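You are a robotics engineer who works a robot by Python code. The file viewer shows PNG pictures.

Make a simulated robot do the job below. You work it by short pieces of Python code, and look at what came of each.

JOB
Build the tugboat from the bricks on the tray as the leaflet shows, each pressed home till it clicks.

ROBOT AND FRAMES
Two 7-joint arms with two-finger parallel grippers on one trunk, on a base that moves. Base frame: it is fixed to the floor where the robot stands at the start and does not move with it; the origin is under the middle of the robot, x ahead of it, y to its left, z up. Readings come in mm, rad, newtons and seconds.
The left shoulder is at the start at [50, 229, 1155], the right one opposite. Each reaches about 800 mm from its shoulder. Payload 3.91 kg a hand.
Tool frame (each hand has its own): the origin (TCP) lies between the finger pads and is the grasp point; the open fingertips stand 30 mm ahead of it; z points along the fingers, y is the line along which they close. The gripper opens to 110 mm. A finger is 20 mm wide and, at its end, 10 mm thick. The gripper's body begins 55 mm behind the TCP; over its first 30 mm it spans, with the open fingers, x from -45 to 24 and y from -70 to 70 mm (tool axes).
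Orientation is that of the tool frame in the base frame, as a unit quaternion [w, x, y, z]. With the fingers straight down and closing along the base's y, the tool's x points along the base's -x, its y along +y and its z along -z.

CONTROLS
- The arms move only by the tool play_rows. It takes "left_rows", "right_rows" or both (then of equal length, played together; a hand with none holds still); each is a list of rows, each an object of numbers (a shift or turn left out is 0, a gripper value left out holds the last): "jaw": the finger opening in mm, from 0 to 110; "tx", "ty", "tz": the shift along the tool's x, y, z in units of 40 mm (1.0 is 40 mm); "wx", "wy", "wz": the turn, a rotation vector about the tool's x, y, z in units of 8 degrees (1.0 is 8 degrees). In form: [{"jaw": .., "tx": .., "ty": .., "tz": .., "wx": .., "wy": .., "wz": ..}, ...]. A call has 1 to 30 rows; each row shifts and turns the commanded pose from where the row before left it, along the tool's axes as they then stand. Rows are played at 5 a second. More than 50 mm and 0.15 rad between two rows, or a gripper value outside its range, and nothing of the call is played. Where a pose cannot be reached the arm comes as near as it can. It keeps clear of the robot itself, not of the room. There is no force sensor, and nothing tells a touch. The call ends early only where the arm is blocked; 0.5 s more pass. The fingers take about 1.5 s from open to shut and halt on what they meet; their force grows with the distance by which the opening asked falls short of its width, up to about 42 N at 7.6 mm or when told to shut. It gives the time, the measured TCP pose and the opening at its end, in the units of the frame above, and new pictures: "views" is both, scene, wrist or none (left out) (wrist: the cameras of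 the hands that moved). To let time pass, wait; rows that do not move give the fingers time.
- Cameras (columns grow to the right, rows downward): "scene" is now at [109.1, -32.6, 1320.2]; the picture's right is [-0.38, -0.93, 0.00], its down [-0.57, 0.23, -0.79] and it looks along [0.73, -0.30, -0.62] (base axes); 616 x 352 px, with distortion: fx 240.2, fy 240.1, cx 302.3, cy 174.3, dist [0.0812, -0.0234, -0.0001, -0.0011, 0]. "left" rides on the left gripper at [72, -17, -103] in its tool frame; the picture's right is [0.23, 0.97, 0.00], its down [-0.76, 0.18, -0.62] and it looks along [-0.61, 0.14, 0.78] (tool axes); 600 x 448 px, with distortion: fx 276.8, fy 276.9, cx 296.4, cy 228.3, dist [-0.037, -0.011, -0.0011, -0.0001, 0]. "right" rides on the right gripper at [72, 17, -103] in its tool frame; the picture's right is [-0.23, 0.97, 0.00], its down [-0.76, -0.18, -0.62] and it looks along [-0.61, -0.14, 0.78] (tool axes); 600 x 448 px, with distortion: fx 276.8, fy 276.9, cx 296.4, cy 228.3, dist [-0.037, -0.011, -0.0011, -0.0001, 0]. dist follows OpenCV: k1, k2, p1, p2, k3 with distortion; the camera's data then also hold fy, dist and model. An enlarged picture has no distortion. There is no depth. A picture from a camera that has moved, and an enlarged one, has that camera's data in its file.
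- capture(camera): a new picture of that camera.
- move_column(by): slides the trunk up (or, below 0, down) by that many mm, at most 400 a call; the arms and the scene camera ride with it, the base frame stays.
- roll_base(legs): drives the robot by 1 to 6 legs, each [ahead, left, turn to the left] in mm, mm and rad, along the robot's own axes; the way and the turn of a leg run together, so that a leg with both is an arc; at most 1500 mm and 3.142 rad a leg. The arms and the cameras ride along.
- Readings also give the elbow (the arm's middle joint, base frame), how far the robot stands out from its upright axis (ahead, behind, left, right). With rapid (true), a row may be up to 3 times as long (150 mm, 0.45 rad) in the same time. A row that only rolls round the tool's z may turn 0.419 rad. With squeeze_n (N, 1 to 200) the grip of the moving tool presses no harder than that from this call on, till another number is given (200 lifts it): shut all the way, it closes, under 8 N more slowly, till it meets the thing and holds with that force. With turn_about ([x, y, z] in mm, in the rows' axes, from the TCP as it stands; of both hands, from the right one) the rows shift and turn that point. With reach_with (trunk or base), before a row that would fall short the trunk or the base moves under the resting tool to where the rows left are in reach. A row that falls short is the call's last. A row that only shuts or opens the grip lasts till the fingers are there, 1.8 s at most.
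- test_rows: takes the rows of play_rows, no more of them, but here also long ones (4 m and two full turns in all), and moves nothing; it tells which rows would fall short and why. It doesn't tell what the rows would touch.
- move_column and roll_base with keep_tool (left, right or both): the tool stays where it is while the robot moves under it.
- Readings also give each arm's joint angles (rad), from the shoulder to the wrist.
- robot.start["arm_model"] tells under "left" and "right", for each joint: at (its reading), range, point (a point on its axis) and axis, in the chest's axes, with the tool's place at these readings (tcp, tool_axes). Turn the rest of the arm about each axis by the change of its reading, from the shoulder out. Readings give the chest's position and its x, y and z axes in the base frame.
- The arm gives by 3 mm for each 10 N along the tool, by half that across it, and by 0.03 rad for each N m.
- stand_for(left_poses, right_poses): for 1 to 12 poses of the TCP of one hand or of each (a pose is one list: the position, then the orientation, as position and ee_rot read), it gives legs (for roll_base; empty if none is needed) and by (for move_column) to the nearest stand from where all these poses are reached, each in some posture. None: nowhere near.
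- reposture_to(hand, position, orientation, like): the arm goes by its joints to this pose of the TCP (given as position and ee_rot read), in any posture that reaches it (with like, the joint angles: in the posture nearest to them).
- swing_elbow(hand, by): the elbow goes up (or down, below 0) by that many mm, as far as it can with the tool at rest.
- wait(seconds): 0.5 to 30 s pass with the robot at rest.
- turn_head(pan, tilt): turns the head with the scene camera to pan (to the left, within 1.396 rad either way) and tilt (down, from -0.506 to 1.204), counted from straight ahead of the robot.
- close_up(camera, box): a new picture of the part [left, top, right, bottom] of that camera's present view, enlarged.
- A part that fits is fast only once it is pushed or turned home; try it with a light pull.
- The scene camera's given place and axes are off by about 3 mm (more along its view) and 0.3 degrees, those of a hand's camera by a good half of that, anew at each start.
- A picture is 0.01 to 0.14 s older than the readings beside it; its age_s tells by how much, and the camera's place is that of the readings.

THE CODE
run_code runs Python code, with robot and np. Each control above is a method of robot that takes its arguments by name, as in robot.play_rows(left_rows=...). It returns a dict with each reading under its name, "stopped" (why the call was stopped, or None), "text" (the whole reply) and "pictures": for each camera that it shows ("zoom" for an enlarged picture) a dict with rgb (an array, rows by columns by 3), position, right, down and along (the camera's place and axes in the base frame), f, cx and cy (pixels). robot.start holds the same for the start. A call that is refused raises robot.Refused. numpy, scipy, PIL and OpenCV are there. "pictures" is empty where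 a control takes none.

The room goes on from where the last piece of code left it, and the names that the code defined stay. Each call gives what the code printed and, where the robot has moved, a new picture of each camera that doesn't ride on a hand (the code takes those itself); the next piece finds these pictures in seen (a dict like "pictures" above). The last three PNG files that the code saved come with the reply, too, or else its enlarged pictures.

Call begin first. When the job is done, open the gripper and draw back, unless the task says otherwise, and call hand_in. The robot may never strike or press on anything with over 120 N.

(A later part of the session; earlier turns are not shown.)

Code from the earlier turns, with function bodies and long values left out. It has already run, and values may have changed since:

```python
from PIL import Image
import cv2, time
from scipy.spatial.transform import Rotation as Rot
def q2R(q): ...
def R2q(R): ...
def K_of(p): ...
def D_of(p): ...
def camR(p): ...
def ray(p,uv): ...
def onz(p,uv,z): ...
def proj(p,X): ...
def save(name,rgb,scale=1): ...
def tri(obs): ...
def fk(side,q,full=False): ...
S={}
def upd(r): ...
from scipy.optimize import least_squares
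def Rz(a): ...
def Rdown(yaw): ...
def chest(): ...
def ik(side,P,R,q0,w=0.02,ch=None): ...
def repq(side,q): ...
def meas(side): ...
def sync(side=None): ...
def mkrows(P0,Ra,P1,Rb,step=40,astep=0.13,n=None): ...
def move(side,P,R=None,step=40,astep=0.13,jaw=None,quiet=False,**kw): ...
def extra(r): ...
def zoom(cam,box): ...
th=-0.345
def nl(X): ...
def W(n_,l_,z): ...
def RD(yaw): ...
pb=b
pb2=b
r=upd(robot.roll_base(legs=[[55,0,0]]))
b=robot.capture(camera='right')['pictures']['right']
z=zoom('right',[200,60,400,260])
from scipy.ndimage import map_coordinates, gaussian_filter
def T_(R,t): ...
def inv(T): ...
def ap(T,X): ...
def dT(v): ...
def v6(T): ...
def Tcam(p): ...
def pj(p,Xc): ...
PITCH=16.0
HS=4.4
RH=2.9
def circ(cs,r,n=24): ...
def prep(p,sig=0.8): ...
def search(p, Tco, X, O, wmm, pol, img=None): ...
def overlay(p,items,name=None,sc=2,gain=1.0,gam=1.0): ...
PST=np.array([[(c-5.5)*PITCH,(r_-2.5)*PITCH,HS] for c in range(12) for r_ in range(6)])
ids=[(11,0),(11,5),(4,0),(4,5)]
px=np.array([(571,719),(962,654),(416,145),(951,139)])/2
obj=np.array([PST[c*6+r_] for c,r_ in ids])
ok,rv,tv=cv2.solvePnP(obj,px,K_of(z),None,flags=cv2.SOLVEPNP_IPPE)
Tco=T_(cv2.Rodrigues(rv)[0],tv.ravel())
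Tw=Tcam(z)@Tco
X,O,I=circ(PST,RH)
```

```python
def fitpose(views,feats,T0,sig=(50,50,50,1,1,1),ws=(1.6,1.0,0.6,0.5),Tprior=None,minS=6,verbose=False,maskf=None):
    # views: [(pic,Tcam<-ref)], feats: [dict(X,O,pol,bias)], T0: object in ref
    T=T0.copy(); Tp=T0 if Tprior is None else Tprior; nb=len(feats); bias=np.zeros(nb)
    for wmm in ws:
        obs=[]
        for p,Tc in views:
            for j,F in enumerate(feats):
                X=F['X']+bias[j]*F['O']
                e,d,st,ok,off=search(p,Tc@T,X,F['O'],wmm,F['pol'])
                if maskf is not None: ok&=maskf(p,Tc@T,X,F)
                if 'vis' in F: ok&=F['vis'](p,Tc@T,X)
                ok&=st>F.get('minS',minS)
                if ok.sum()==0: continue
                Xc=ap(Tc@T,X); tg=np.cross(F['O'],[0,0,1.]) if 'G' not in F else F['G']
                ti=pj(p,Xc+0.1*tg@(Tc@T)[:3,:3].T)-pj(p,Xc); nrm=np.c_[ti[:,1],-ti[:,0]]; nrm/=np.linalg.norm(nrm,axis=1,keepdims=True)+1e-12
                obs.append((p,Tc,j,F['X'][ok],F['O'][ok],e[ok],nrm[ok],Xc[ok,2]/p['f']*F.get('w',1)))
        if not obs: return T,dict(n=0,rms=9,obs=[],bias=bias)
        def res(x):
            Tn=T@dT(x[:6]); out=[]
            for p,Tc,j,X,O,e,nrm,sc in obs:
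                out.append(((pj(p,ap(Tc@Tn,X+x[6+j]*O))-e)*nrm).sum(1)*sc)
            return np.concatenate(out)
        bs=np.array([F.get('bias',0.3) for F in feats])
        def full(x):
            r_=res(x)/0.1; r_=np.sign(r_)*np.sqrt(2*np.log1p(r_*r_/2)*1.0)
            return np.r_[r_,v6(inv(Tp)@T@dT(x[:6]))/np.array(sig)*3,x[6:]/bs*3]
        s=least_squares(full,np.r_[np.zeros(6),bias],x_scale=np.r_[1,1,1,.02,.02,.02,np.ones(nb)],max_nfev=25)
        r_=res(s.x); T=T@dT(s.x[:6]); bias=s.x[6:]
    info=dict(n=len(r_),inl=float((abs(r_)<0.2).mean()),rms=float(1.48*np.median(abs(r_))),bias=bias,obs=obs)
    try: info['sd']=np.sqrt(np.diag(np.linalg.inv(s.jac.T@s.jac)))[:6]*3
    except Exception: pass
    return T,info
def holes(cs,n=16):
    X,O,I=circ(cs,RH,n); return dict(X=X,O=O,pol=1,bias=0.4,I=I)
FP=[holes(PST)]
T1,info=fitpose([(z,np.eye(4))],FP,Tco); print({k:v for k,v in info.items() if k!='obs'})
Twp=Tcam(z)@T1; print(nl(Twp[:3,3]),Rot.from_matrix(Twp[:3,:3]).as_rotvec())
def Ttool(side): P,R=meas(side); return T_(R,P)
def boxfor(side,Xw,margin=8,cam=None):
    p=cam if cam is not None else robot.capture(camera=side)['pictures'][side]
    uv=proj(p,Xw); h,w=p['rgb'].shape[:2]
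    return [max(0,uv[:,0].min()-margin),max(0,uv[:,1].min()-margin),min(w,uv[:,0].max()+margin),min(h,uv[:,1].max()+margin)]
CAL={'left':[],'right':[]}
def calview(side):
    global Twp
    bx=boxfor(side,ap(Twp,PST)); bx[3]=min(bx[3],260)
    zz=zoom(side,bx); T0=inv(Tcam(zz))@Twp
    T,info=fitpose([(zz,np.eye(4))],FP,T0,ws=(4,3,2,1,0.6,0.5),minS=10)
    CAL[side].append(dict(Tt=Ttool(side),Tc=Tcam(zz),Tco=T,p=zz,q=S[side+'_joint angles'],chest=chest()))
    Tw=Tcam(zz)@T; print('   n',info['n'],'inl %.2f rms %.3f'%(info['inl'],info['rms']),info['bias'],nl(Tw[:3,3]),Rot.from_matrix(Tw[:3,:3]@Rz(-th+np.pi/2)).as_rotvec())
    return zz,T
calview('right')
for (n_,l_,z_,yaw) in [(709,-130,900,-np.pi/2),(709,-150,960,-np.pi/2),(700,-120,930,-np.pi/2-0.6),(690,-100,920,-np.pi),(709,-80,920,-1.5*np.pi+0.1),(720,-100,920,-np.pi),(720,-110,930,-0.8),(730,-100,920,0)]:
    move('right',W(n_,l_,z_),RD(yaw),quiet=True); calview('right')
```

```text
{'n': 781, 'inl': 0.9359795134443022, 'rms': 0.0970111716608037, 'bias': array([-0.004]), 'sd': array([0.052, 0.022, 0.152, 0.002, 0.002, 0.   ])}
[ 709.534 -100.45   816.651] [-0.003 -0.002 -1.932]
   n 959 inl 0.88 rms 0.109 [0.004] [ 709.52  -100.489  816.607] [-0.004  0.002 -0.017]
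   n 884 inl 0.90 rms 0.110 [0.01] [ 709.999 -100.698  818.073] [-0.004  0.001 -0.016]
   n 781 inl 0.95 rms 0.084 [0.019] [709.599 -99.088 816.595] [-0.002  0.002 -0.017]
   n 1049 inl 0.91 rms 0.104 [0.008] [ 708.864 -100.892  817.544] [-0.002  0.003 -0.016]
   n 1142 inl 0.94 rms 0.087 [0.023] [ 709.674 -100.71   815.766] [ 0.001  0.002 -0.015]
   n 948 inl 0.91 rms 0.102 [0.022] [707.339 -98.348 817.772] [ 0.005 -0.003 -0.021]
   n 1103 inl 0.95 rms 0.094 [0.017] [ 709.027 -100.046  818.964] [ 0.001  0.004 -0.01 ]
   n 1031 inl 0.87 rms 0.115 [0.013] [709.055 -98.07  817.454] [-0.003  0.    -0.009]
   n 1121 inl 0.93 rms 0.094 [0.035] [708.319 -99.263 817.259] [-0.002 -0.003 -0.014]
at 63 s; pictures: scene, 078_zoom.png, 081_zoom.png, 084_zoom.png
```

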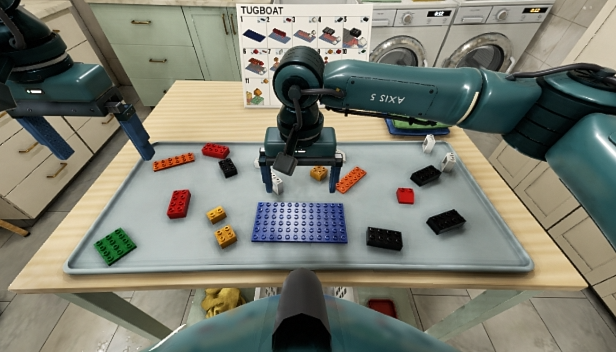

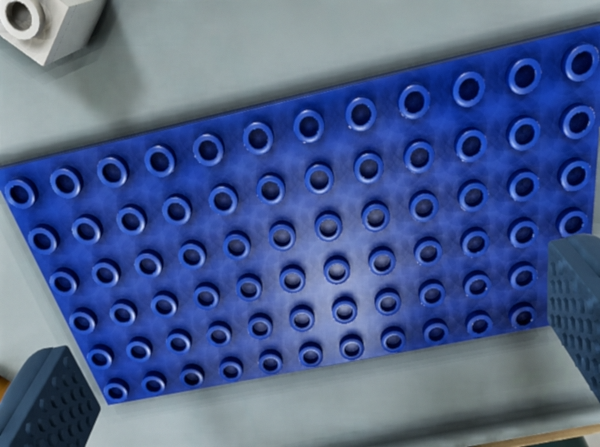

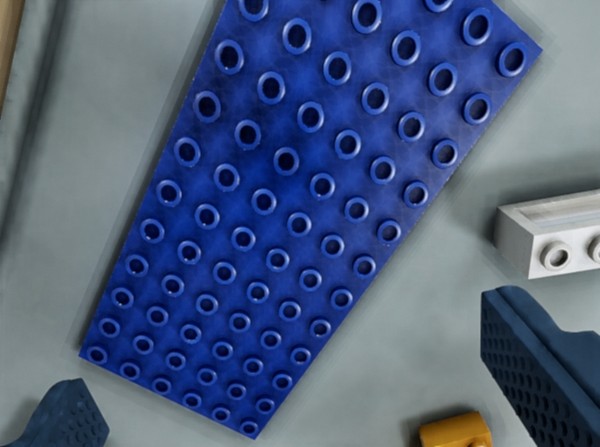

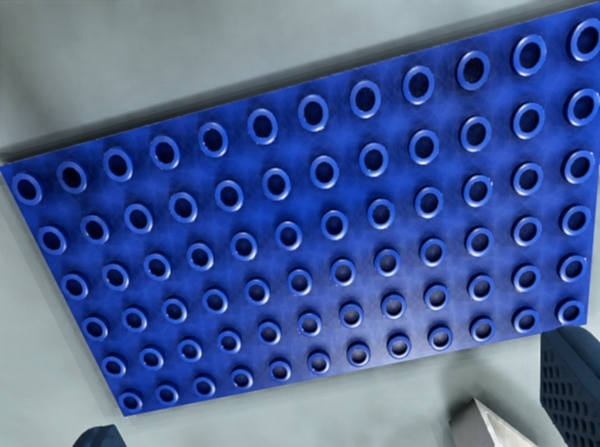

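```python
def handeye(side,Twp0,fixP=False):
    D=CAL[side]; X0=inv(D[0]['Tt'])@D[0]['Tc']
    def f(x,out=False):
        X=X0@dT(x[:6]); Tp=Twp0@dT(x[6:12]); o=[]
        for d in D:
            Tco=d['Tco'].copy(); Tco[:3,3]*=(1+x[12])
            Tt=Tp@inv(Tco)@inv(X); e=np.r_[Tt[:3,3]-d['Tt'][:3,3],Rot.from_matrix(Tt[:3,:3]@d['Tt'][:3,:3].T).as_rotvec()]
            o.append(e)
        o=np.array(o)
        if out: return X,Tp,o
        return np.r_[(o/[.5,.5,.5,.002,.002,.002]).ravel(),x[:3]/2,x[3:6]/.003,x[12]/0.0001,x[6:12]*(1e4 if fixP else 0)]
    s=least_squares(f,np.zeros(13)); X,Tp,o=f(s.x,True); print('x',s.x); print(o*[1,1,1,1e3,1e3,1e3]); print('X0',X0[:3,3],'X',X[:3,3]); return X,Tp
HE={}
HE['right'],Tp=handeye('right',Twp); print(nl(Tp[:3,3]),Rot.from_matrix(Tp[:3,:3]@Rz(-th+np.pi/2)).as_rotvec())
Twp=Tp
def toolP(side):
    bx=boxfor(side,ap(Twp,PST)); bx[3]=min(bx[3],260)
    zz=zoom(side,bx); T0=inv(Ttool(side)@HE[side])@Twp
    T,info=fitpose([(zz,np.eye(4))],FP,T0,ws=(3,1.5,0.8,0.5),minS=10)
    return inv(T)@inv(HE[side])
move('right',W(709,-110,900),RD(-np.pi/2),quiet=True)
Ta=toolP('right'); Ma=Ttool('right')
for row in [{},{},dict(tx=.5/40),dict(tx=.5/40),dict(tx=-.5/40),dict(ty=.5/40),dict(ty=-.5/40),dict(tz=.5/40),dict(tz=-.5/40),dict(wz=0.005/0.1396),dict(tz=-1),dict(tz=1),{}]:
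    upd(robot.play_rows(right_rows=[row or dict(tx=0)])); Tb=toolP('right'); Mb=Ttool('right')
    print({k:round(v*40,2) for k,v in row.items()},'cam',v6(inv(Ta)@Tb)*[1,1,1,1e3,1e3,1e3],'read',v6(inv(Ma)@Mb)*[1,1,1,1e3,1e3,1e3])
```

```text
x [-2.139  0.165 -0.38   0.004  0.001 -0.001 -1.419 -0.879 -0.639  0.     0.003  0.003  0.   ]
[[ 1.009 -0.316 -0.805  0.837 -0.141  1.625]
 [ 1.166 -0.619 -1.286  1.619  2.755  1.541]
 [-1.69   1.198  0.398  0.477 -0.501  1.326]
 [ 0.061 -0.473  0.197 -0.484 -0.361  2.591]
 [ 0.804 -0.638  0.985  0.577  1.891  0.505]
 [ 0.672 -0.058  1.462  0.24   0.523  6.72 ]
 [-1.144  0.664 -0.609 -2.711 -1.935 -7.686]
 [-0.823 -0.321  0.19  -0.82  -0.179 -6.681]
 [-0.055  0.563 -0.532  0.254 -0.524  0.772]]
X0 [  70.961   18.02  -102.885] X [  71.55    15.961 -103.287]
[708.679 -99.019 816.008] [-0.     0.    -0.014]
{} cam [ 0.049 -0.042 -0.145 -0.306  0.265  1.527] read [-0.119  0.258 -0.399  2.787 -0.49  -1.639]
{} cam [ 0.052  0.208 -0.316  0.437 -0.153  0.431] read [-0.051  0.446 -0.499  0.002  0.002 -1.639]
{'tx': 0.5} cam [ 0.048  0.17  -0.329 -0.434 -0.074 -0.073] read [-0.051  0.446 -0.499  1.149 -1.633 -4.427]
{'tx': 0.5} cam [ 1.028  0.329 -0.281  1.599 -0.065 -0.007] read [ 0.274  0.752 -0.298  1.149 -1.633 -4.427]
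{'tx': -0.5} cam [ 0.525  0.078  0.313  0.507 -0.844 -0.238] read [ 0.624  0.836  0.203  2.788 -0.486 -4.425]
{'ty': 0.5} cam [ 1.029  0.242 -0.28   0.667 -0.061 -0.087] read [ 1.326  1.009 -0.797  2.788 -0.486 -4.425]
{'ty': -0.5} cam [ 1.048  1.04  -0.343 -0.348  0.051 -0.225] read [ 1.36   1.103 -0.796  2.788 -0.486 -4.425]
{'tz': 0.5} cam [ 1.262  0.394  0.228  0.527 -0.241 -0.602] read [ 1.212 -0.762 -0.002  1.149 -1.633 -4.427]
{'tz': -0.5} cam [ 0.22   0.806 -0.063  0.106  0.298  0.469] read [ 0.488  0.461 -0.098  2.787 -0.49  -1.639]
{'wz': 1.43} cam [ 0.495  0.378  0.314 -0.459  0.116 -0.129] read [ 0.488  0.461 -0.098  2.788 -0.486 -4.425]
{'tz': -40} cam [  0.472   0.334 -38.913  -1.186   0.226  -0.179] read [  1.257  -0.875 -38.902   0.002   0.006  -4.425]
{'tz': 40} cam [ 0.575  1.11  -0.573  2.299 -1.409 -0.296] read [ 0.156  1.014 -2.297  2.295 -3.272 -4.429]
{} cam [ 0.638  0.972 -0.585  0.226 -0.879 -0.236] read [ 0.096  1.142 -2.097  0.002  0.006 -4.425]
at 72 s; pictures: scene, 121_zoom.png, 124_zoom.png, 127_zoom.png
```

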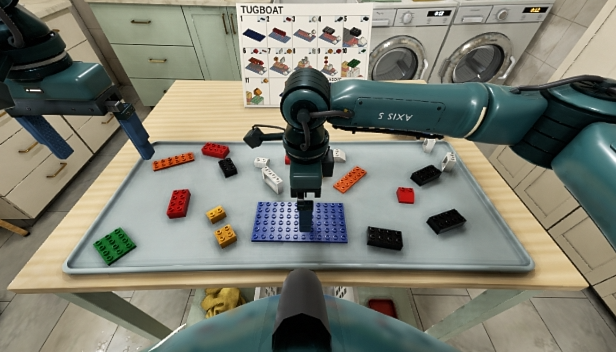

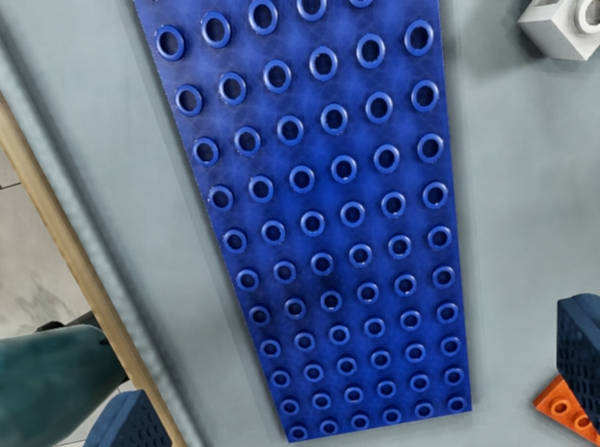

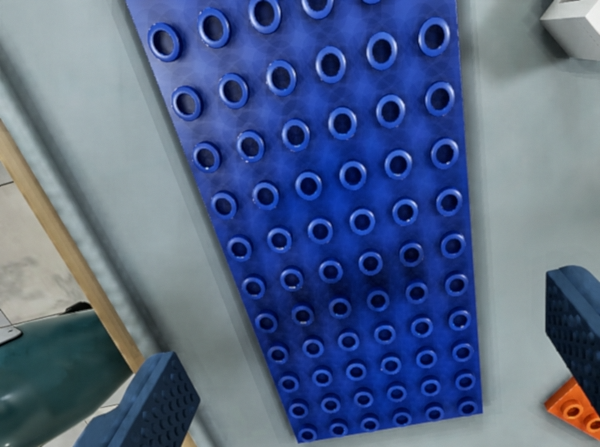

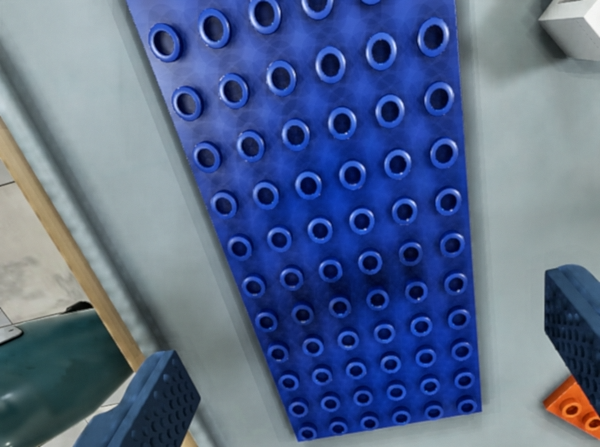

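```python
move('right',W(709,-130,990),RD(-np.pi/2),quiet=True)
move('right',W(680,-480,990),RD(-np.pi/2))
move('left',W(720,100,1000),RD(np.pi/2))
for (n_,l_,z_,yaw) in [(709,-90,920,np.pi/2),(709,-70,900,np.pi/2),(709,-50,960,np.pi/2),(700,-80,930,np.pi/2+0.6),(690,-100,920,np.pi),(709,-120,920,1.5*np.pi-0.2),(720,-100,920,np.pi),(720,-90,930,0.8),(730,-100,920,0)]:
    move('left',W(n_,l_,z_),RD(yaw),quiet=True); calview('left')
HE['left'],Tp=handeye('left',Twp); print(nl(Tp[:3,3]),Rot.from_matrix(Tp[:3,:3]@Rz(-th+np.pi/2)).as_rotvec())
b=robot.capture(camera='left')['pictures']['left']; save('l.png',b['rgb'],2)
```

```text
right at [ 476.4 -678.1  991.2] err [-1.197  3.59   1.2  ] rot err [ 0.001 -0.002 -0.   ] w 110.0 q [1.524, 1.398, -1.251, 2.028, -1.454, 1.817, -0.93]
left at [ 711.5 -149.   997.4] err [ 0.106  0.394 -2.6  ] rot err [0.005 0.003 0.001] w 110.2 q [1.827, 0.899, -1.58, 1.974, -1.346, 1.689, -0.476]
   n 1004 inl 0.87 rms 0.112 [0.03] [706.861 -99.028 811.137] [-0.002  0.004 -0.014]
   n 905 inl 0.92 rms 0.095 [0.044] [ 707.272 -100.292  811.364] [-0.    -0.001 -0.016]
   n 807 inl 0.95 rms 0.080 [0.065] [707.418 -99.963 811.861] [ 0.     0.002 -0.016]
   n 1068 inl 0.93 rms 0.091 [0.03] [ 706.959 -100.063  811.365] [-0.002  0.    -0.013]
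   n 1145 inl 0.92 rms 0.092 [0.034] [ 708.059 -101.59   811.329] [-0.003 -0.001 -0.009]
   n 946 inl 0.91 rms 0.103 [0.014] [709.67  -99.559 809.779] [ 0.001 -0.002 -0.013]
   n 1106 inl 0.91 rms 0.108 [0.027] [ 708.53  -101.055  810.26 ] [-0.001  0.001 -0.019]
   n 1033 inl 0.89 rms 0.104 [0.031] [707.46  -99.486 810.489] [ 0.001  0.002 -0.018]
   n 1133 inl 0.92 rms 0.090 [0.05] [708.255 -97.958 810.575] [ 0.     0.    -0.013]
x [-1.091  0.059  0.081  0.002 -0.003 -0.003  0.104  0.094 -5.683  0.     0.     0.001  0.   ]
[[-0.163 -0.698 -0.609  4.306  0.469  0.527]
 [ 0.839 -0.196 -0.226  0.64   2.411  0.57 ]
 [ 0.091  0.128 -1.033 -3.358 -2.802  1.598]
 [-0.342  0.111  0.35   1.238  2.595 -3.761]
 [ 0.253 -0.289  0.162  0.149 -1.346 -4.828]
 [-0.161  0.245  0.554  0.715 -0.652 -2.323]
 [-0.478  0.06  -0.06   0.747 -1.27   4.768]
 [-0.04   0.687  0.277 -1.24  -0.136  4.903]
 [ 0.001 -0.048  0.585 -1.926  0.777 -1.223]]
X0 [  72.648  -17.358 -102.177] X [  72.305  -18.398 -102.146]
[708.77  -99.125 810.325] [ 0.     0.    -0.013]
at 96 s; pictures: scene, l.png
```

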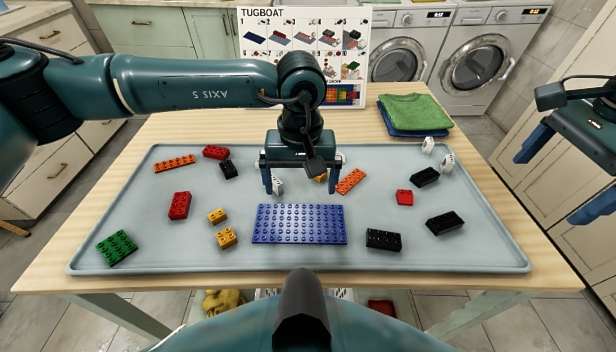

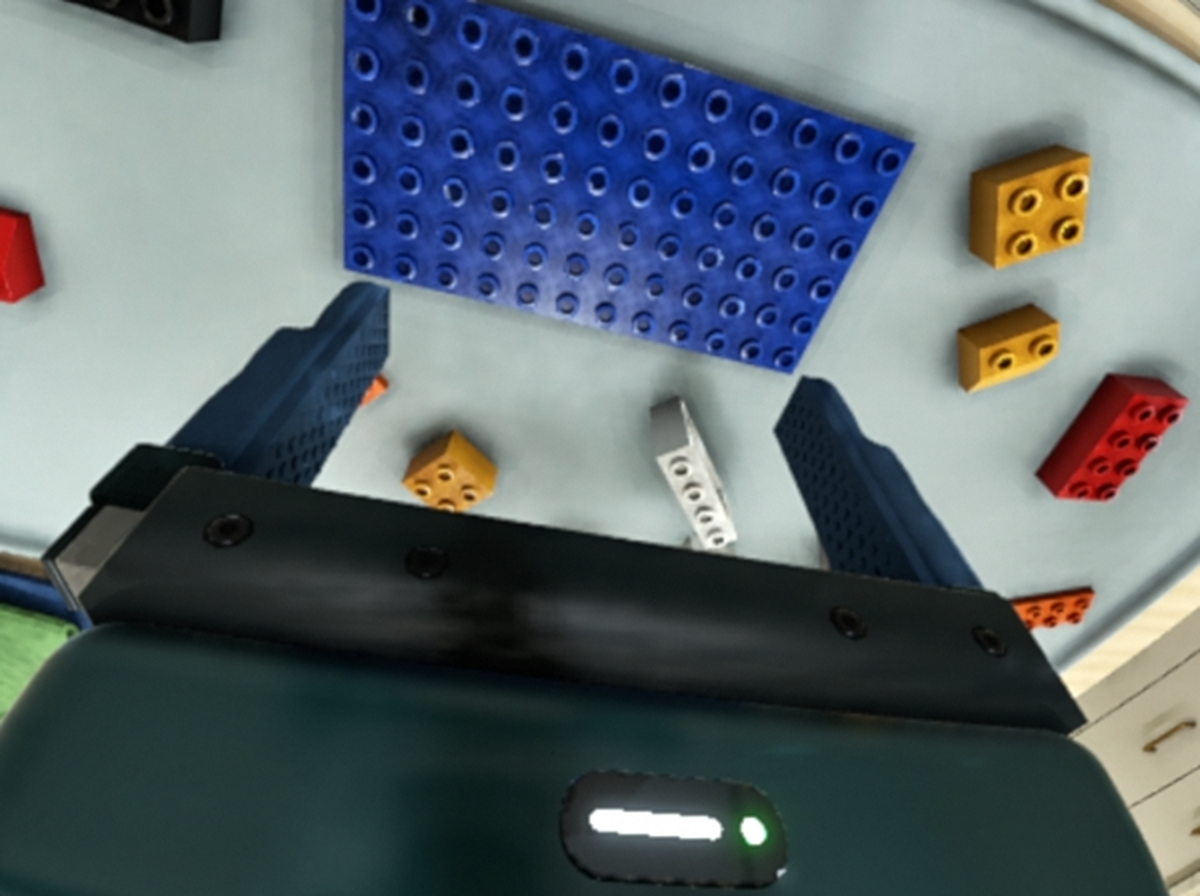

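```python
def Rt(ax,a): return Rot.from_rotvec(np.array(ax)*a).as_matrix()
def tiltviews(side):
    s=1 if side=='left' else -1
    for (rx,ry) in [(0,0.5),(0,-0.35),(0.35,0),(-0.3,0),(0,0.7),(0,0.25)]:
        R=RD(s*np.pi/2)@Rt([1,0,0],rx)@Rt([0,1,0],ry)
        P=W(709,-99,815)-R[:,2]*(105+40*abs(rx))+R[:,0]*(-10)
        P[2]=max(P[2],915)
        move(side,P,R,quiet=True); calview(side)
tiltviews('left')
HE['left'],Tp=handeye('left',Twp); print(nl(Tp[:3,3]),Rot.from_matrix(Tp[:3,:3]@Rz(-th+np.pi/2)).as_rotvec()); TpL=Tp
move('left',W(720,100,980),RD(np.pi/2)); move('left',W(680,280,990),RD(np.pi/2))
move('right',W(709,-130,980),RD(-np.pi/2),quiet=True)
tiltviews('right')
HE['right'],Tp=handeye('right',Twp); print(nl(Tp[:3,3]),Rot.from_matrix(Tp[:3,:3]@Rz(-th+np.pi/2)).as_rotvec()); TpR=Tp
move('right',W(709,-130,980),RD(-np.pi/2),quiet=True)
save('z.png',CAL['right'][-2]['p']['rgb'],2)
```

```text
n 1093 inl 0.87 rms 0.123 [0.007] [ 707.929 -100.871  811.952] [-0.002  0.008 -0.004]
   n 998 inl 0.89 rms 0.103 [0.005] [706.579 -98.279 811.622] [ 0.001 -0.003 -0.015]
   n 982 inl 0.85 rms 0.126 [0.018] [708.14  -99.079 810.159] [ 0.001  0.002 -0.014]
   n 999 inl 0.88 rms 0.118 [0.015] [ 707.891 -100.11   810.459] [-0.002 -0.001 -0.016]
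   n 1128 inl 0.83 rms 0.138 [-0.03] [ 706.415 -102.135  813.15 ] [-0.002  0.005 -0.015]
   n 1015 inl 0.87 rms 0.114 [0.041] [706.794 -99.677 811.598] [-0.002 -0.    -0.012]
x [-0.894  1.6   -1.909  0.002 -0.005  0.     0.17   0.074 -3.288 -0.     0.    -0.003  0.   ]
[[-0.172 -0.743 -0.752  3.954  0.276  0.958]
 [ 0.885 -0.271 -0.372  0.291  2.238  1.003]
 [ 0.213  0.046 -1.182 -3.694 -3.006  2.029]
 [-0.316  0.054  0.209  1.276  2.336 -3.329]
 [ 0.264 -0.319  0.028  0.666 -1.26  -4.395]
 [-0.195  0.199  0.416  1.085  0.221 -1.89 ]
 [-0.504 -0.084 -0.204  1.271 -1.162  5.202]
 [-0.051  0.635  0.131 -1.884  0.047  5.337]
 [-0.001 -0.112  0.437 -2.567  1.444 -0.792]
 [-0.795  0.337 -0.263  4.299 -7.184 -8.213]
 [ 0.284 -0.336 -0.178 -3.689  3.575  1.388]
 [ 0.349  0.425  0.612 -2.284 -0.359  1.547]
 [ 0.178  0.298  0.196  1.609  2.478  2.419]
 [ 0.045  0.535  0.142  0.707  0.38  -1.139]
 [-0.185 -0.663  0.78  -0.188 -0.326 -0.626]]
X0 [  72.648  -17.358 -102.177] X [  72.389  -18.225 -104.664]
[708.749 -99.19  812.72 ] [ 0.     0.001 -0.017]
left at [ 711.4 -149.8  979.5] err [ 0.006 -0.406 -0.5  ] rot err [-0.002  0.003 -0.003] w 110.2 q [1.717, 0.911, -1.518, 1.997, -1.415, 1.682, -0.473]
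left at [736.   35.1 991.7] err [1.374 1.573 1.7  ] rot err [ 0.     0.    -0.003] w 110.2 q [1.73, 1.428, -1.475, 2.004, -1.443, 1.789, -0.983]
   n 1081 inl 0.86 rms 0.120 [-0.011] [ 709.969 -101.566  817.614] [-0.002 -0.    -0.017]
   n 991 inl 0.90 rms 0.107 [-0.031] [708.763 -97.855 816.5  ] [-0.004  0.003 -0.017]
   n 968 inl 0.85 rms 0.124 [-0.03] [711.23  -99.752 816.569] [-0.006  0.001 -0.015]
   n 987 inl 0.84 rms 0.131 [-0.002] [ 707.816 -100.111  817.312] [-0.004  0.004 -0.02 ]
   n 1130 inl 0.84 rms 0.128 [-0.027] [ 709.045 -101.83   816.747] [-0.005 -0.001 -0.018]
   n 1032 inl 0.88 rms 0.121 [0.02] [ 708.675 -101.047  816.891] [-0.015  0.006 -0.014]
x [-2.01  -2.611  3.09   0.004 -0.001  0.001  0.178  0.042 -4.291  0.    -0.    -0.003  0.   ]
[[ 1.042 -0.482 -0.631  0.228 -0.13   1.387]
 [ 1.115 -0.841 -1.102  1.012  2.768  1.302]
 [-1.822  1.024  0.587 -0.146 -0.491  1.086]
 [-0.006 -0.668  0.376 -0.994 -0.19   2.352]
 [ 0.7   -0.775  1.157  0.345  2.124  0.265]
 [ 0.66  -0.156  1.633  0.246  0.389  6.478]
 [-1.317  0.424 -0.432 -2.969 -1.708 -7.924]
 [-0.801 -0.498  0.37  -1.424 -0.392 -6.921]
 [-0.021  0.421 -0.353 -0.153 -0.892  0.533]
 [-0.627 -0.568 -1.389 -2.067  1.931  0.996]
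 [-0.41   0.115  0.299 -1.45  -1.071  1.793]
 [ 0.344  0.233 -0.045  0.975  0.393 -0.704]
 [ 0.543  0.89  -1.011 -2.235 -0.214  0.717]
 [-0.081  1.27   0.557 -1.818  3.181  0.223]
 [ 0.68  -0.389 -0.015  9.957 -3.521 -0.171]]
X0 [  70.961   18.02  -102.885] X [ 71.532  16.083 -98.844]
[708.717 -99.198 811.717] [-0.     0.    -0.017]
at 121 s; pictures: scene, z.png
```

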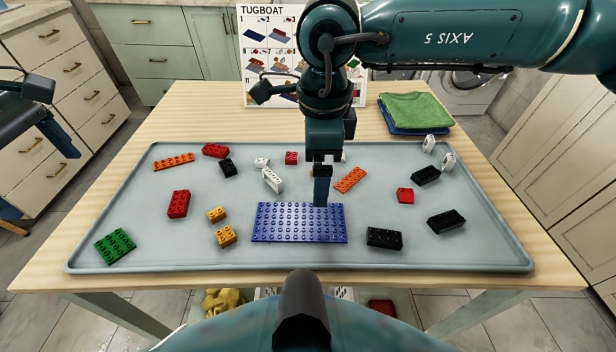

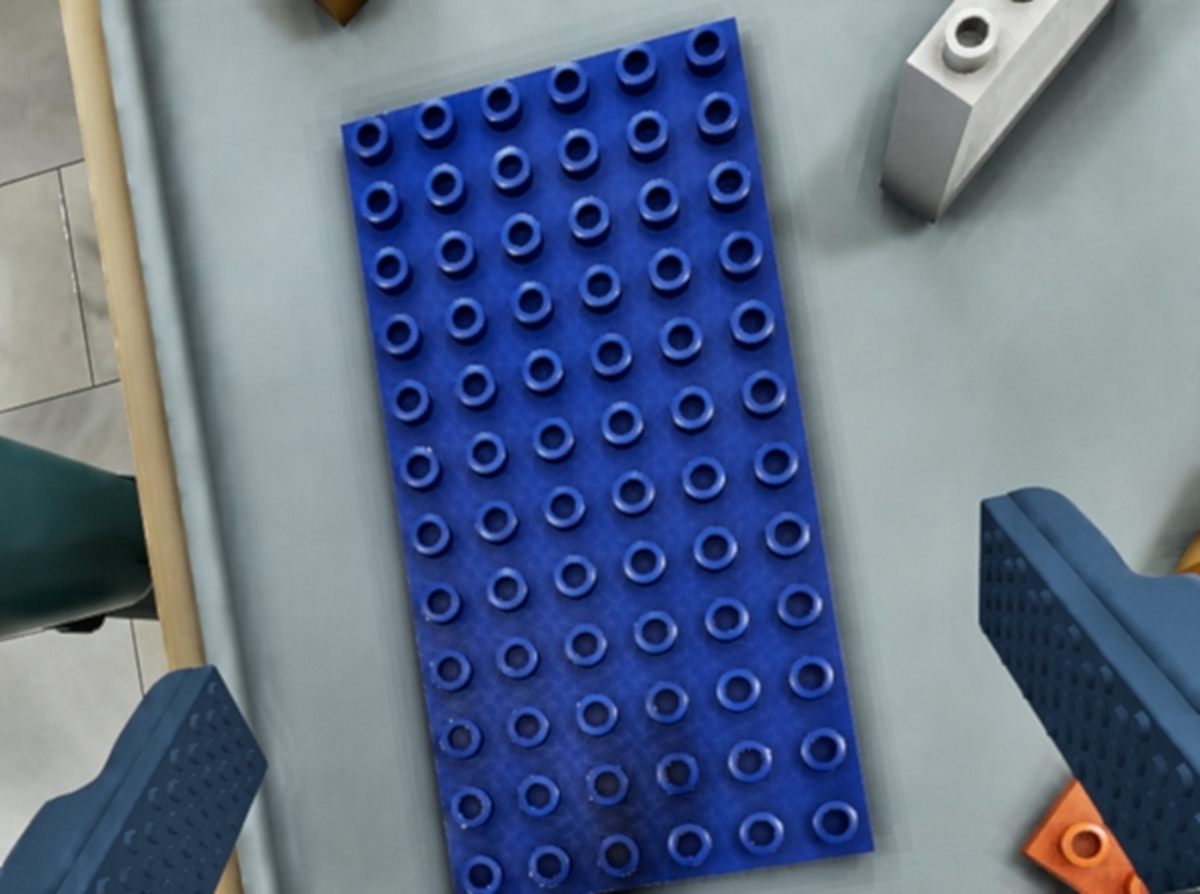

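```python
def joint(freeS):
    X0={s:inv(CAL[s][0]['Tt'])@CAL[s][0]['Tc'] for s in CAL}
    def f(x,out=False):
        Tp=TpR@dT(x[12:18]); o=[]; X={'left':X0['left']@dT(x[:6]),'right':X0['right']@dT(x[6:12])}
        for s in CAL:
            for d in CAL[s]:
                Tco=d['Tco'].copy(); Tco[:3,3]*=(1+x[18]); Tt=Tp@inv(Tco)@inv(X[s])
                o.append(np.r_[Tt[:3,3]-d['Tt'][:3,3],Rot.from_matrix(Tt[:3,:3]@d['Tt'][:3,:3].T).as_rotvec()])
        if out: return X,Tp
        return np.r_[(np.array(o)/[.5,.5,.6,.0025,.0025,.004]).ravel(),x[:3]/3,x[3:6]/.003,x[6:9]/3,x[9:12]/.003,x[18]/(0.05 if freeS else 1e-5)]
    s=least_squares(f,np.zeros(19)); sd=np.sqrt(np.diag(np.linalg.inv(s.jac.T@s.jac))); X,Tp=f(s.x,True)
    print('scale',s.x[18],sd[18],'cost',s.cost,nl(Tp[:3,3]),sd[12:15],X['left'][:3,3],X['right'][:3,3]); return X,Tp
joint(True); HE,Twp=joint(False)
ims=[]
for side in ('left','right'):
    w=S[side+'_width']; row=[]
    for sg in (-1,1):
        C_=np.array([[x,sg*(w/2+t),z_] for x in(-10,10) for t in (0,) for z_ in (30,20,10,0)]+[[10,sg*(w/2+10),30]])
        bx=boxfor(side,ap(Ttool(side),C_),15); zz=zoom(side,bx)
        row.append(overlay(zz,[(pj(zz,ap(inv(HE[side]),C_)),(255,255,0))],sc=1,gam=0.6))
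    ims.append(np.hstack(row))
save('f.png',np.vstack(ims))
```

```text
scale 0.005598082903549165 0.004689400362341506 cost 106.07524461899699 [708.715 -99.2   812.081] [0.132 0.135 0.369] [  72.645  -18.276 -105.305] [  71.878   16.186 -100.355]
scale 2.5457219733463502e-08 9.999977462977846e-06 cost 106.78781017803986 [708.733 -99.205 812.2  ] [0.132 0.134 0.355] [  72.332  -18.185 -104.197] [ 71.563  16.112 -99.276]
at 121 s; pictures: f.png
```

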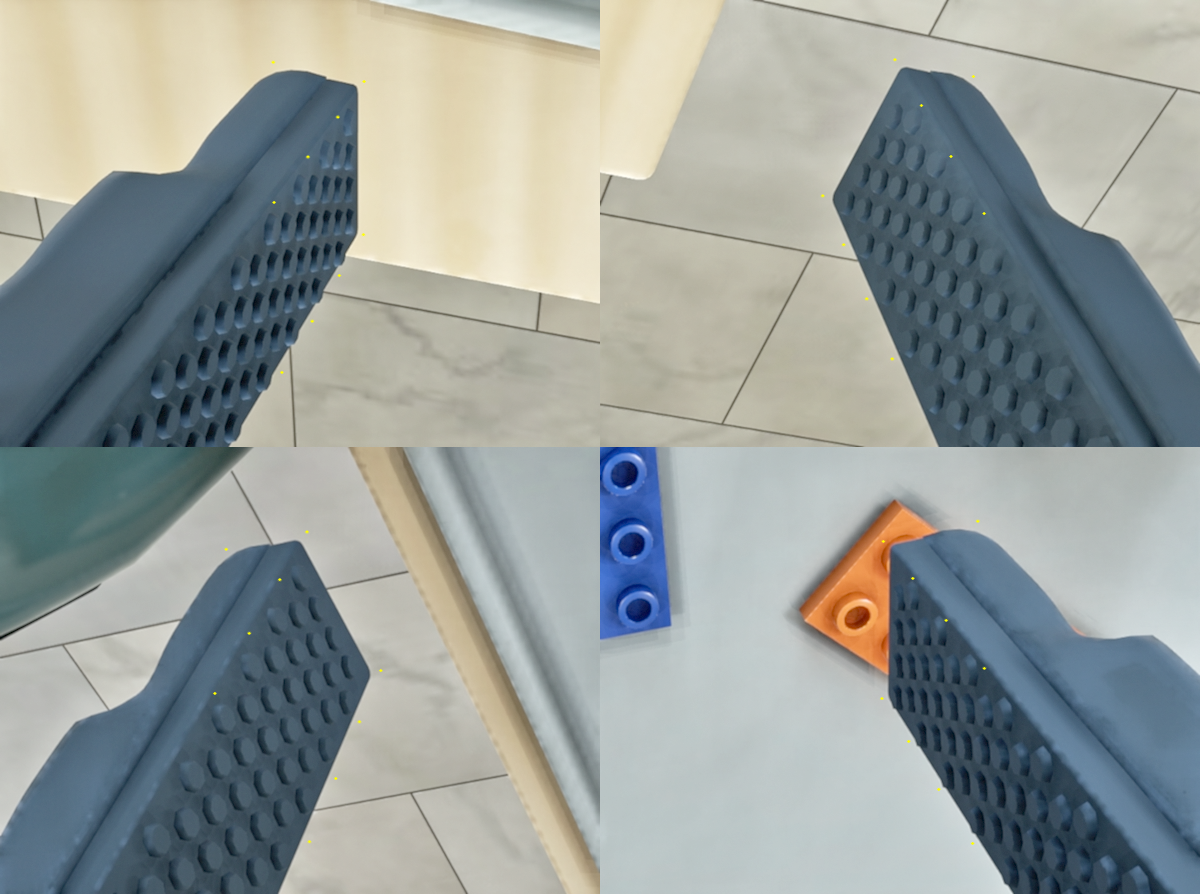

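```python
PARK={'left':(W(640,330,1000),RD(np.pi/2)),'right':(W(640,-530,1000),RD(-np.pi/2))}
move('right',*PARK['right']); move('left',*PARK['left'])
# table frame = plate frame (u right, v away, z up; origin at the plate's top centre)
Twp=T_(Rz(np.arctan2(Twp[1,0],Twp[0,0])),Twp[:3,3])
zs=[zoom('scene',b) for b in ([70,135,240,275],[190,135,380,275],[340,125,500,265])]
def topmap(pics,z0,ur=(-400,440),vr=(-100,300),res=0.5):
    U,V=np.meshgrid(np.arange(ur[0],ur[1],res),np.arange(vr[1],vr[0],-res)); X=ap(Twp,np.c_[U.ravel(),V.ravel(),np.full(U.size,z0)])
    out=np.zeros(U.shape+(3,),np.uint8); best=np.full(U.shape,1e9)
    for p in pics:
        uv=pj(p,ap(inv(Tcam(p)),X)).astype(np.float32).reshape(U.shape+(2,)); h,w=p['rgb'].shape[:2]
        im=cv2.remap(p['rgb'],uv[...,0],uv[...,1],cv2.INTER_CUBIC); d=np.maximum(abs(uv[...,0]-w/2)/w,abs(uv[...,1]-h/2)/h)
        m=(d<0.5)&(d<best); out[m]=im[m]; best[m]=d[m]
    for u in range(int(np.ceil(ur[0]/50)*50),ur[1],50):
        cv2.putText(out,str(u),(int((u-ur[0])/res)-10,14),0,0.45,(255,0,255),1)
        for v in range(int(np.ceil(vr[0]/50)*50),vr[1],50): cv2.drawMarker(out,(int((u-ur[0])/res),int((vr[1]-v)/res)),(255,0,255),0,7,1)
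    for v in range(int(np.ceil(vr[0]/50)*50),vr[1],50): cv2.putText(out,str(v),(0,int((vr[1]-v)/res)+4),0,0.45,(255,0,255),1)
    return out
save('map.png',topmap(zs,17.2))
```

```text
right at [ 423.5 -715.  1000. ] err [0.456 0.216 0.   ] rot err [ 0.005 -0.004  0.002] w 110.0 q [1.819, 1.59, -1.518, 2.044, -1.428, 1.836, -1.101]
left at [713.5  95.3 998.9] err [-0.393  1.191 -1.1  ] rot err [0.002 0.004 0.002] w 110.2 q [1.789, 1.611, -1.489, 2.03, -1.442, 1.847, -1.129]
at 125 s; pictures: scene, map.png
```

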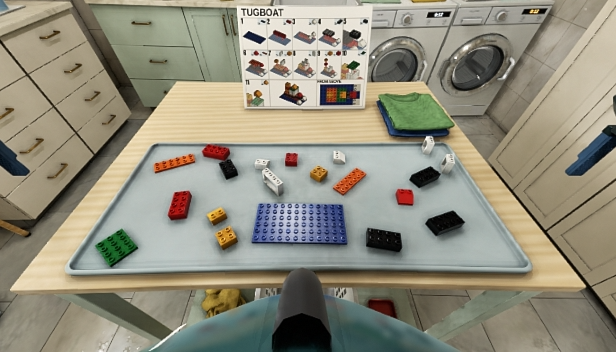

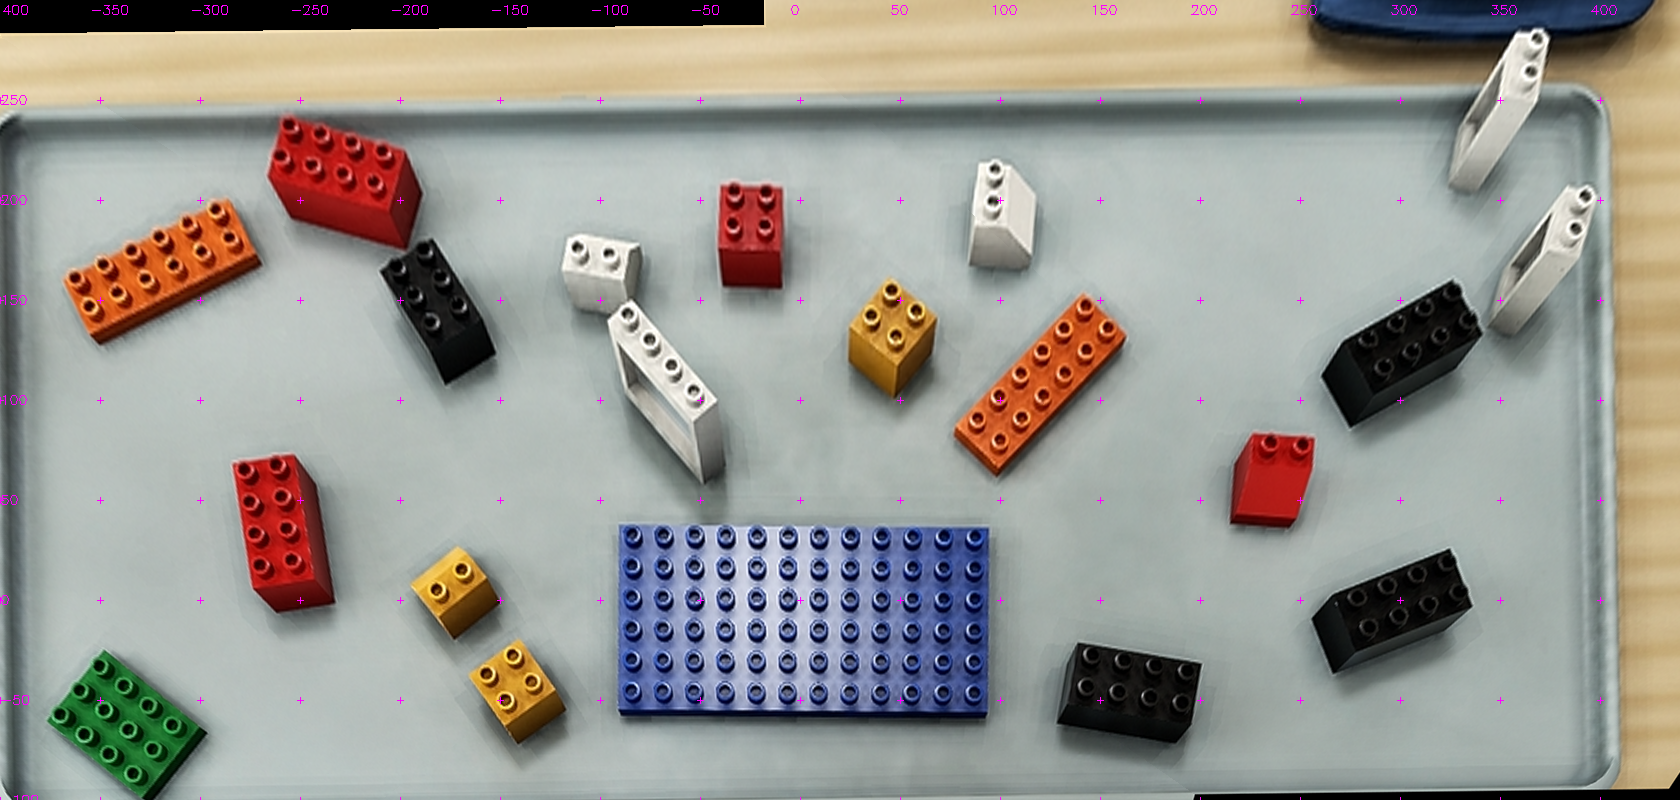

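```python
from scipy.spatial import ConvexHull
HB=19.2; HP=6.4; GAP=0.1; LIP=3.4
def hullplanes(V):
    eq=ConvexHull(V).equations; out=[]
    for e in eq:
        if not any(np.allclose(e,o,atol=1e-6) for o in out): out.append(e)
    return np.array(out)
def boxV(x0,x1,y0,y1,z0,z1): return np.array([[x,y,z] for x in(x0,x1) for y in(y0,y1) for z in(z0,z1)],float)
def mkpart(nx,ny,H,slope=False):
    a=nx*8-GAP;b=ny*8-GAP
    if slope: V=np.array([[x,y,z] for (x,z) in[(-a,0),(a,0),(a,LIP),(0,H),(-a,H)] for y in(-b,b)],float)
    else: V=boxV(-a,a,-b,b,0,H)
    st=np.array([[(i-(nx-1)/2)*16,(j-(ny-1)/2)*16,H+HS] for i in range(1 if slope else nx) for j in range(ny)])
    pl=hullplanes(V); on=abs(V@pl[:,:3].T+pl[:,3])<1e-6; E=[]
    for i in range(len(V)):
        for j in range(i):
            f=np.where(on[i]&on[j])[0]
            if len(f)==2: E.append((V[i],V[j],pl[f[0],:3],pl[f[1],:3]))
    return dict(nx=nx,ny=ny,H=H,slope=slope,V=V,st=st,pl=pl,E=E)
def mkall():
    global KIND
    KIND=dict(b24=mkpart(4,2,HB),b23=mkpart(3,2,HB),b22=mkpart(2,2,HB),sl=mkpart(2,2,HB,True),p26=mkpart(6,2,HP),p34=mkpart(4,3,HP),w4=mkpart(4,1,2*HB),w2=mkpart(2,1,2*HB),base=mkpart(12,6,HP))
mkall()
camP=ap(inv(Twp),zs[0]['position'])
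def mp(px,z):
    X=np.array([-400+px[0]*.5,300-px[1]*.5,17.2]); return camP+(X-camP)*(z-camP[2])/(17.2-camP[2])
spec=dict(redA=('b24',[(245,470),(277,465)],[(260,566),(292,560)]),redB=('b24',[(289,124),(281,155)],[(383,151),(374,181)]),
 orA=('p26',[(74,277),(90,307)],[(214,208),(230,237)]),orB=('p26',[(976,419),(999,440)],[(1084,307),(1107,327)]),
 bk3=('b23',[(397,266),(424,251)],[(431,320),(458,304)]),bkA=('b24',[(1090,653),(1086,686)],[(1186,670),(1181,703)]),
 bkB=('b24',[(1356,596),(1368,627)],[(1447,560),(1458,592)]),bkC=('b24',[(1368,340),(1384,367)],[(1451,292),(1468,320)]),
 green=('p34',[(101,665),(61,714)],[(171,724),(133,773)]),y1=('b22',[(488,673),(506,699)],[(514,656),(533,681)]),
 y2=('b22',[(890,289),(871,316)],[(915,310),(896,337)]),r2=('b22',[(734,191),(733,224)],[(766,191),(765,225)]),
 win4=('w4',[(628,314)],[(693,390)]),w2A=('w2',[(1536,37)],[(1530,71)]),w2B=('w2',[(1585,194)],[(1575,229)]),
 ysl=('sl',[(462,569)],[(437,590)]),wsA=('sl',[(609,253)],[(578,246)]),wsB=('sl',[(992,201)],[(994,169)]),rsl=('sl',[(1269,441)],[(1301,444)]))
PARTS={}
for k,(kind,A,B) in spec.items():
    M=KIND[kind]; zt=-HP+M['H']+HS
    a=np.mean([mp(x,zt) for x in A],0); b=np.mean([mp(x,zt) for x in B],0); yaw=np.arctan2(b[1]-a[1],b[0]-a[0]); c=(a+b)/2
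    if kind=='sl': yaw-=np.pi/2; c=c+8*np.array([np.cos(yaw),np.sin(yaw),0])
    PARTS[k]=dict(kind=kind,Tw=Twp@T_(Rz(yaw),[c[0],c[1],-HP]),state='tray'); print(k,c[:2].round(1),round(np.degrees(yaw)))
def wire(M,step=1.5):
    P=[]
    for a,b,n1,n2 in M['E']:
        n=max(2,int(np.linalg.norm(b-a)/step)); P.append(a+(b-a)*np.linspace(0,1,n)[:,None])
    return np.vstack(P+[circ(M['st'],RH,10)[0]])
ims=[overlay(p,[(pj(p,ap(inv(Tcam(p))@d['Tw'],wire(KIND[d['kind']],4))),(0,255,255)) for d in PARTS.values()],sc=2) for p in (zs[0],zs[2])]
save('a.png',ims[0]);save('b.png',ims[1])
```

```text
redA [-265.8   42.4] -81
redB [-234.1  223.6] -16
orA [-334.   185.1] 26
orB [124.1 125.4] 46
bk3 [-186.2  157.4] -58
bkA [167.9 -39. ] -10
bkB [303.6   3.1] 21
bkC [308.9 135.1] 30
green [-352.3  -52.7] -40
y1 [-144.9  -38.6] 33
y2 [ 46.5 143.5] -40
r2 [-25.2 196.1] -1
win4 [-66.2 105.5] -49
w2A [350.5 247.8] -100
w2B [372.9 172.6] -106
ysl [-180.4   16.4] -230
wsA [-101.5  183.1] 77
wsB [104.5 207. ] -4
rsl [241.8  70.8] -95
at 125 s; pictures: a.png, b.png
```

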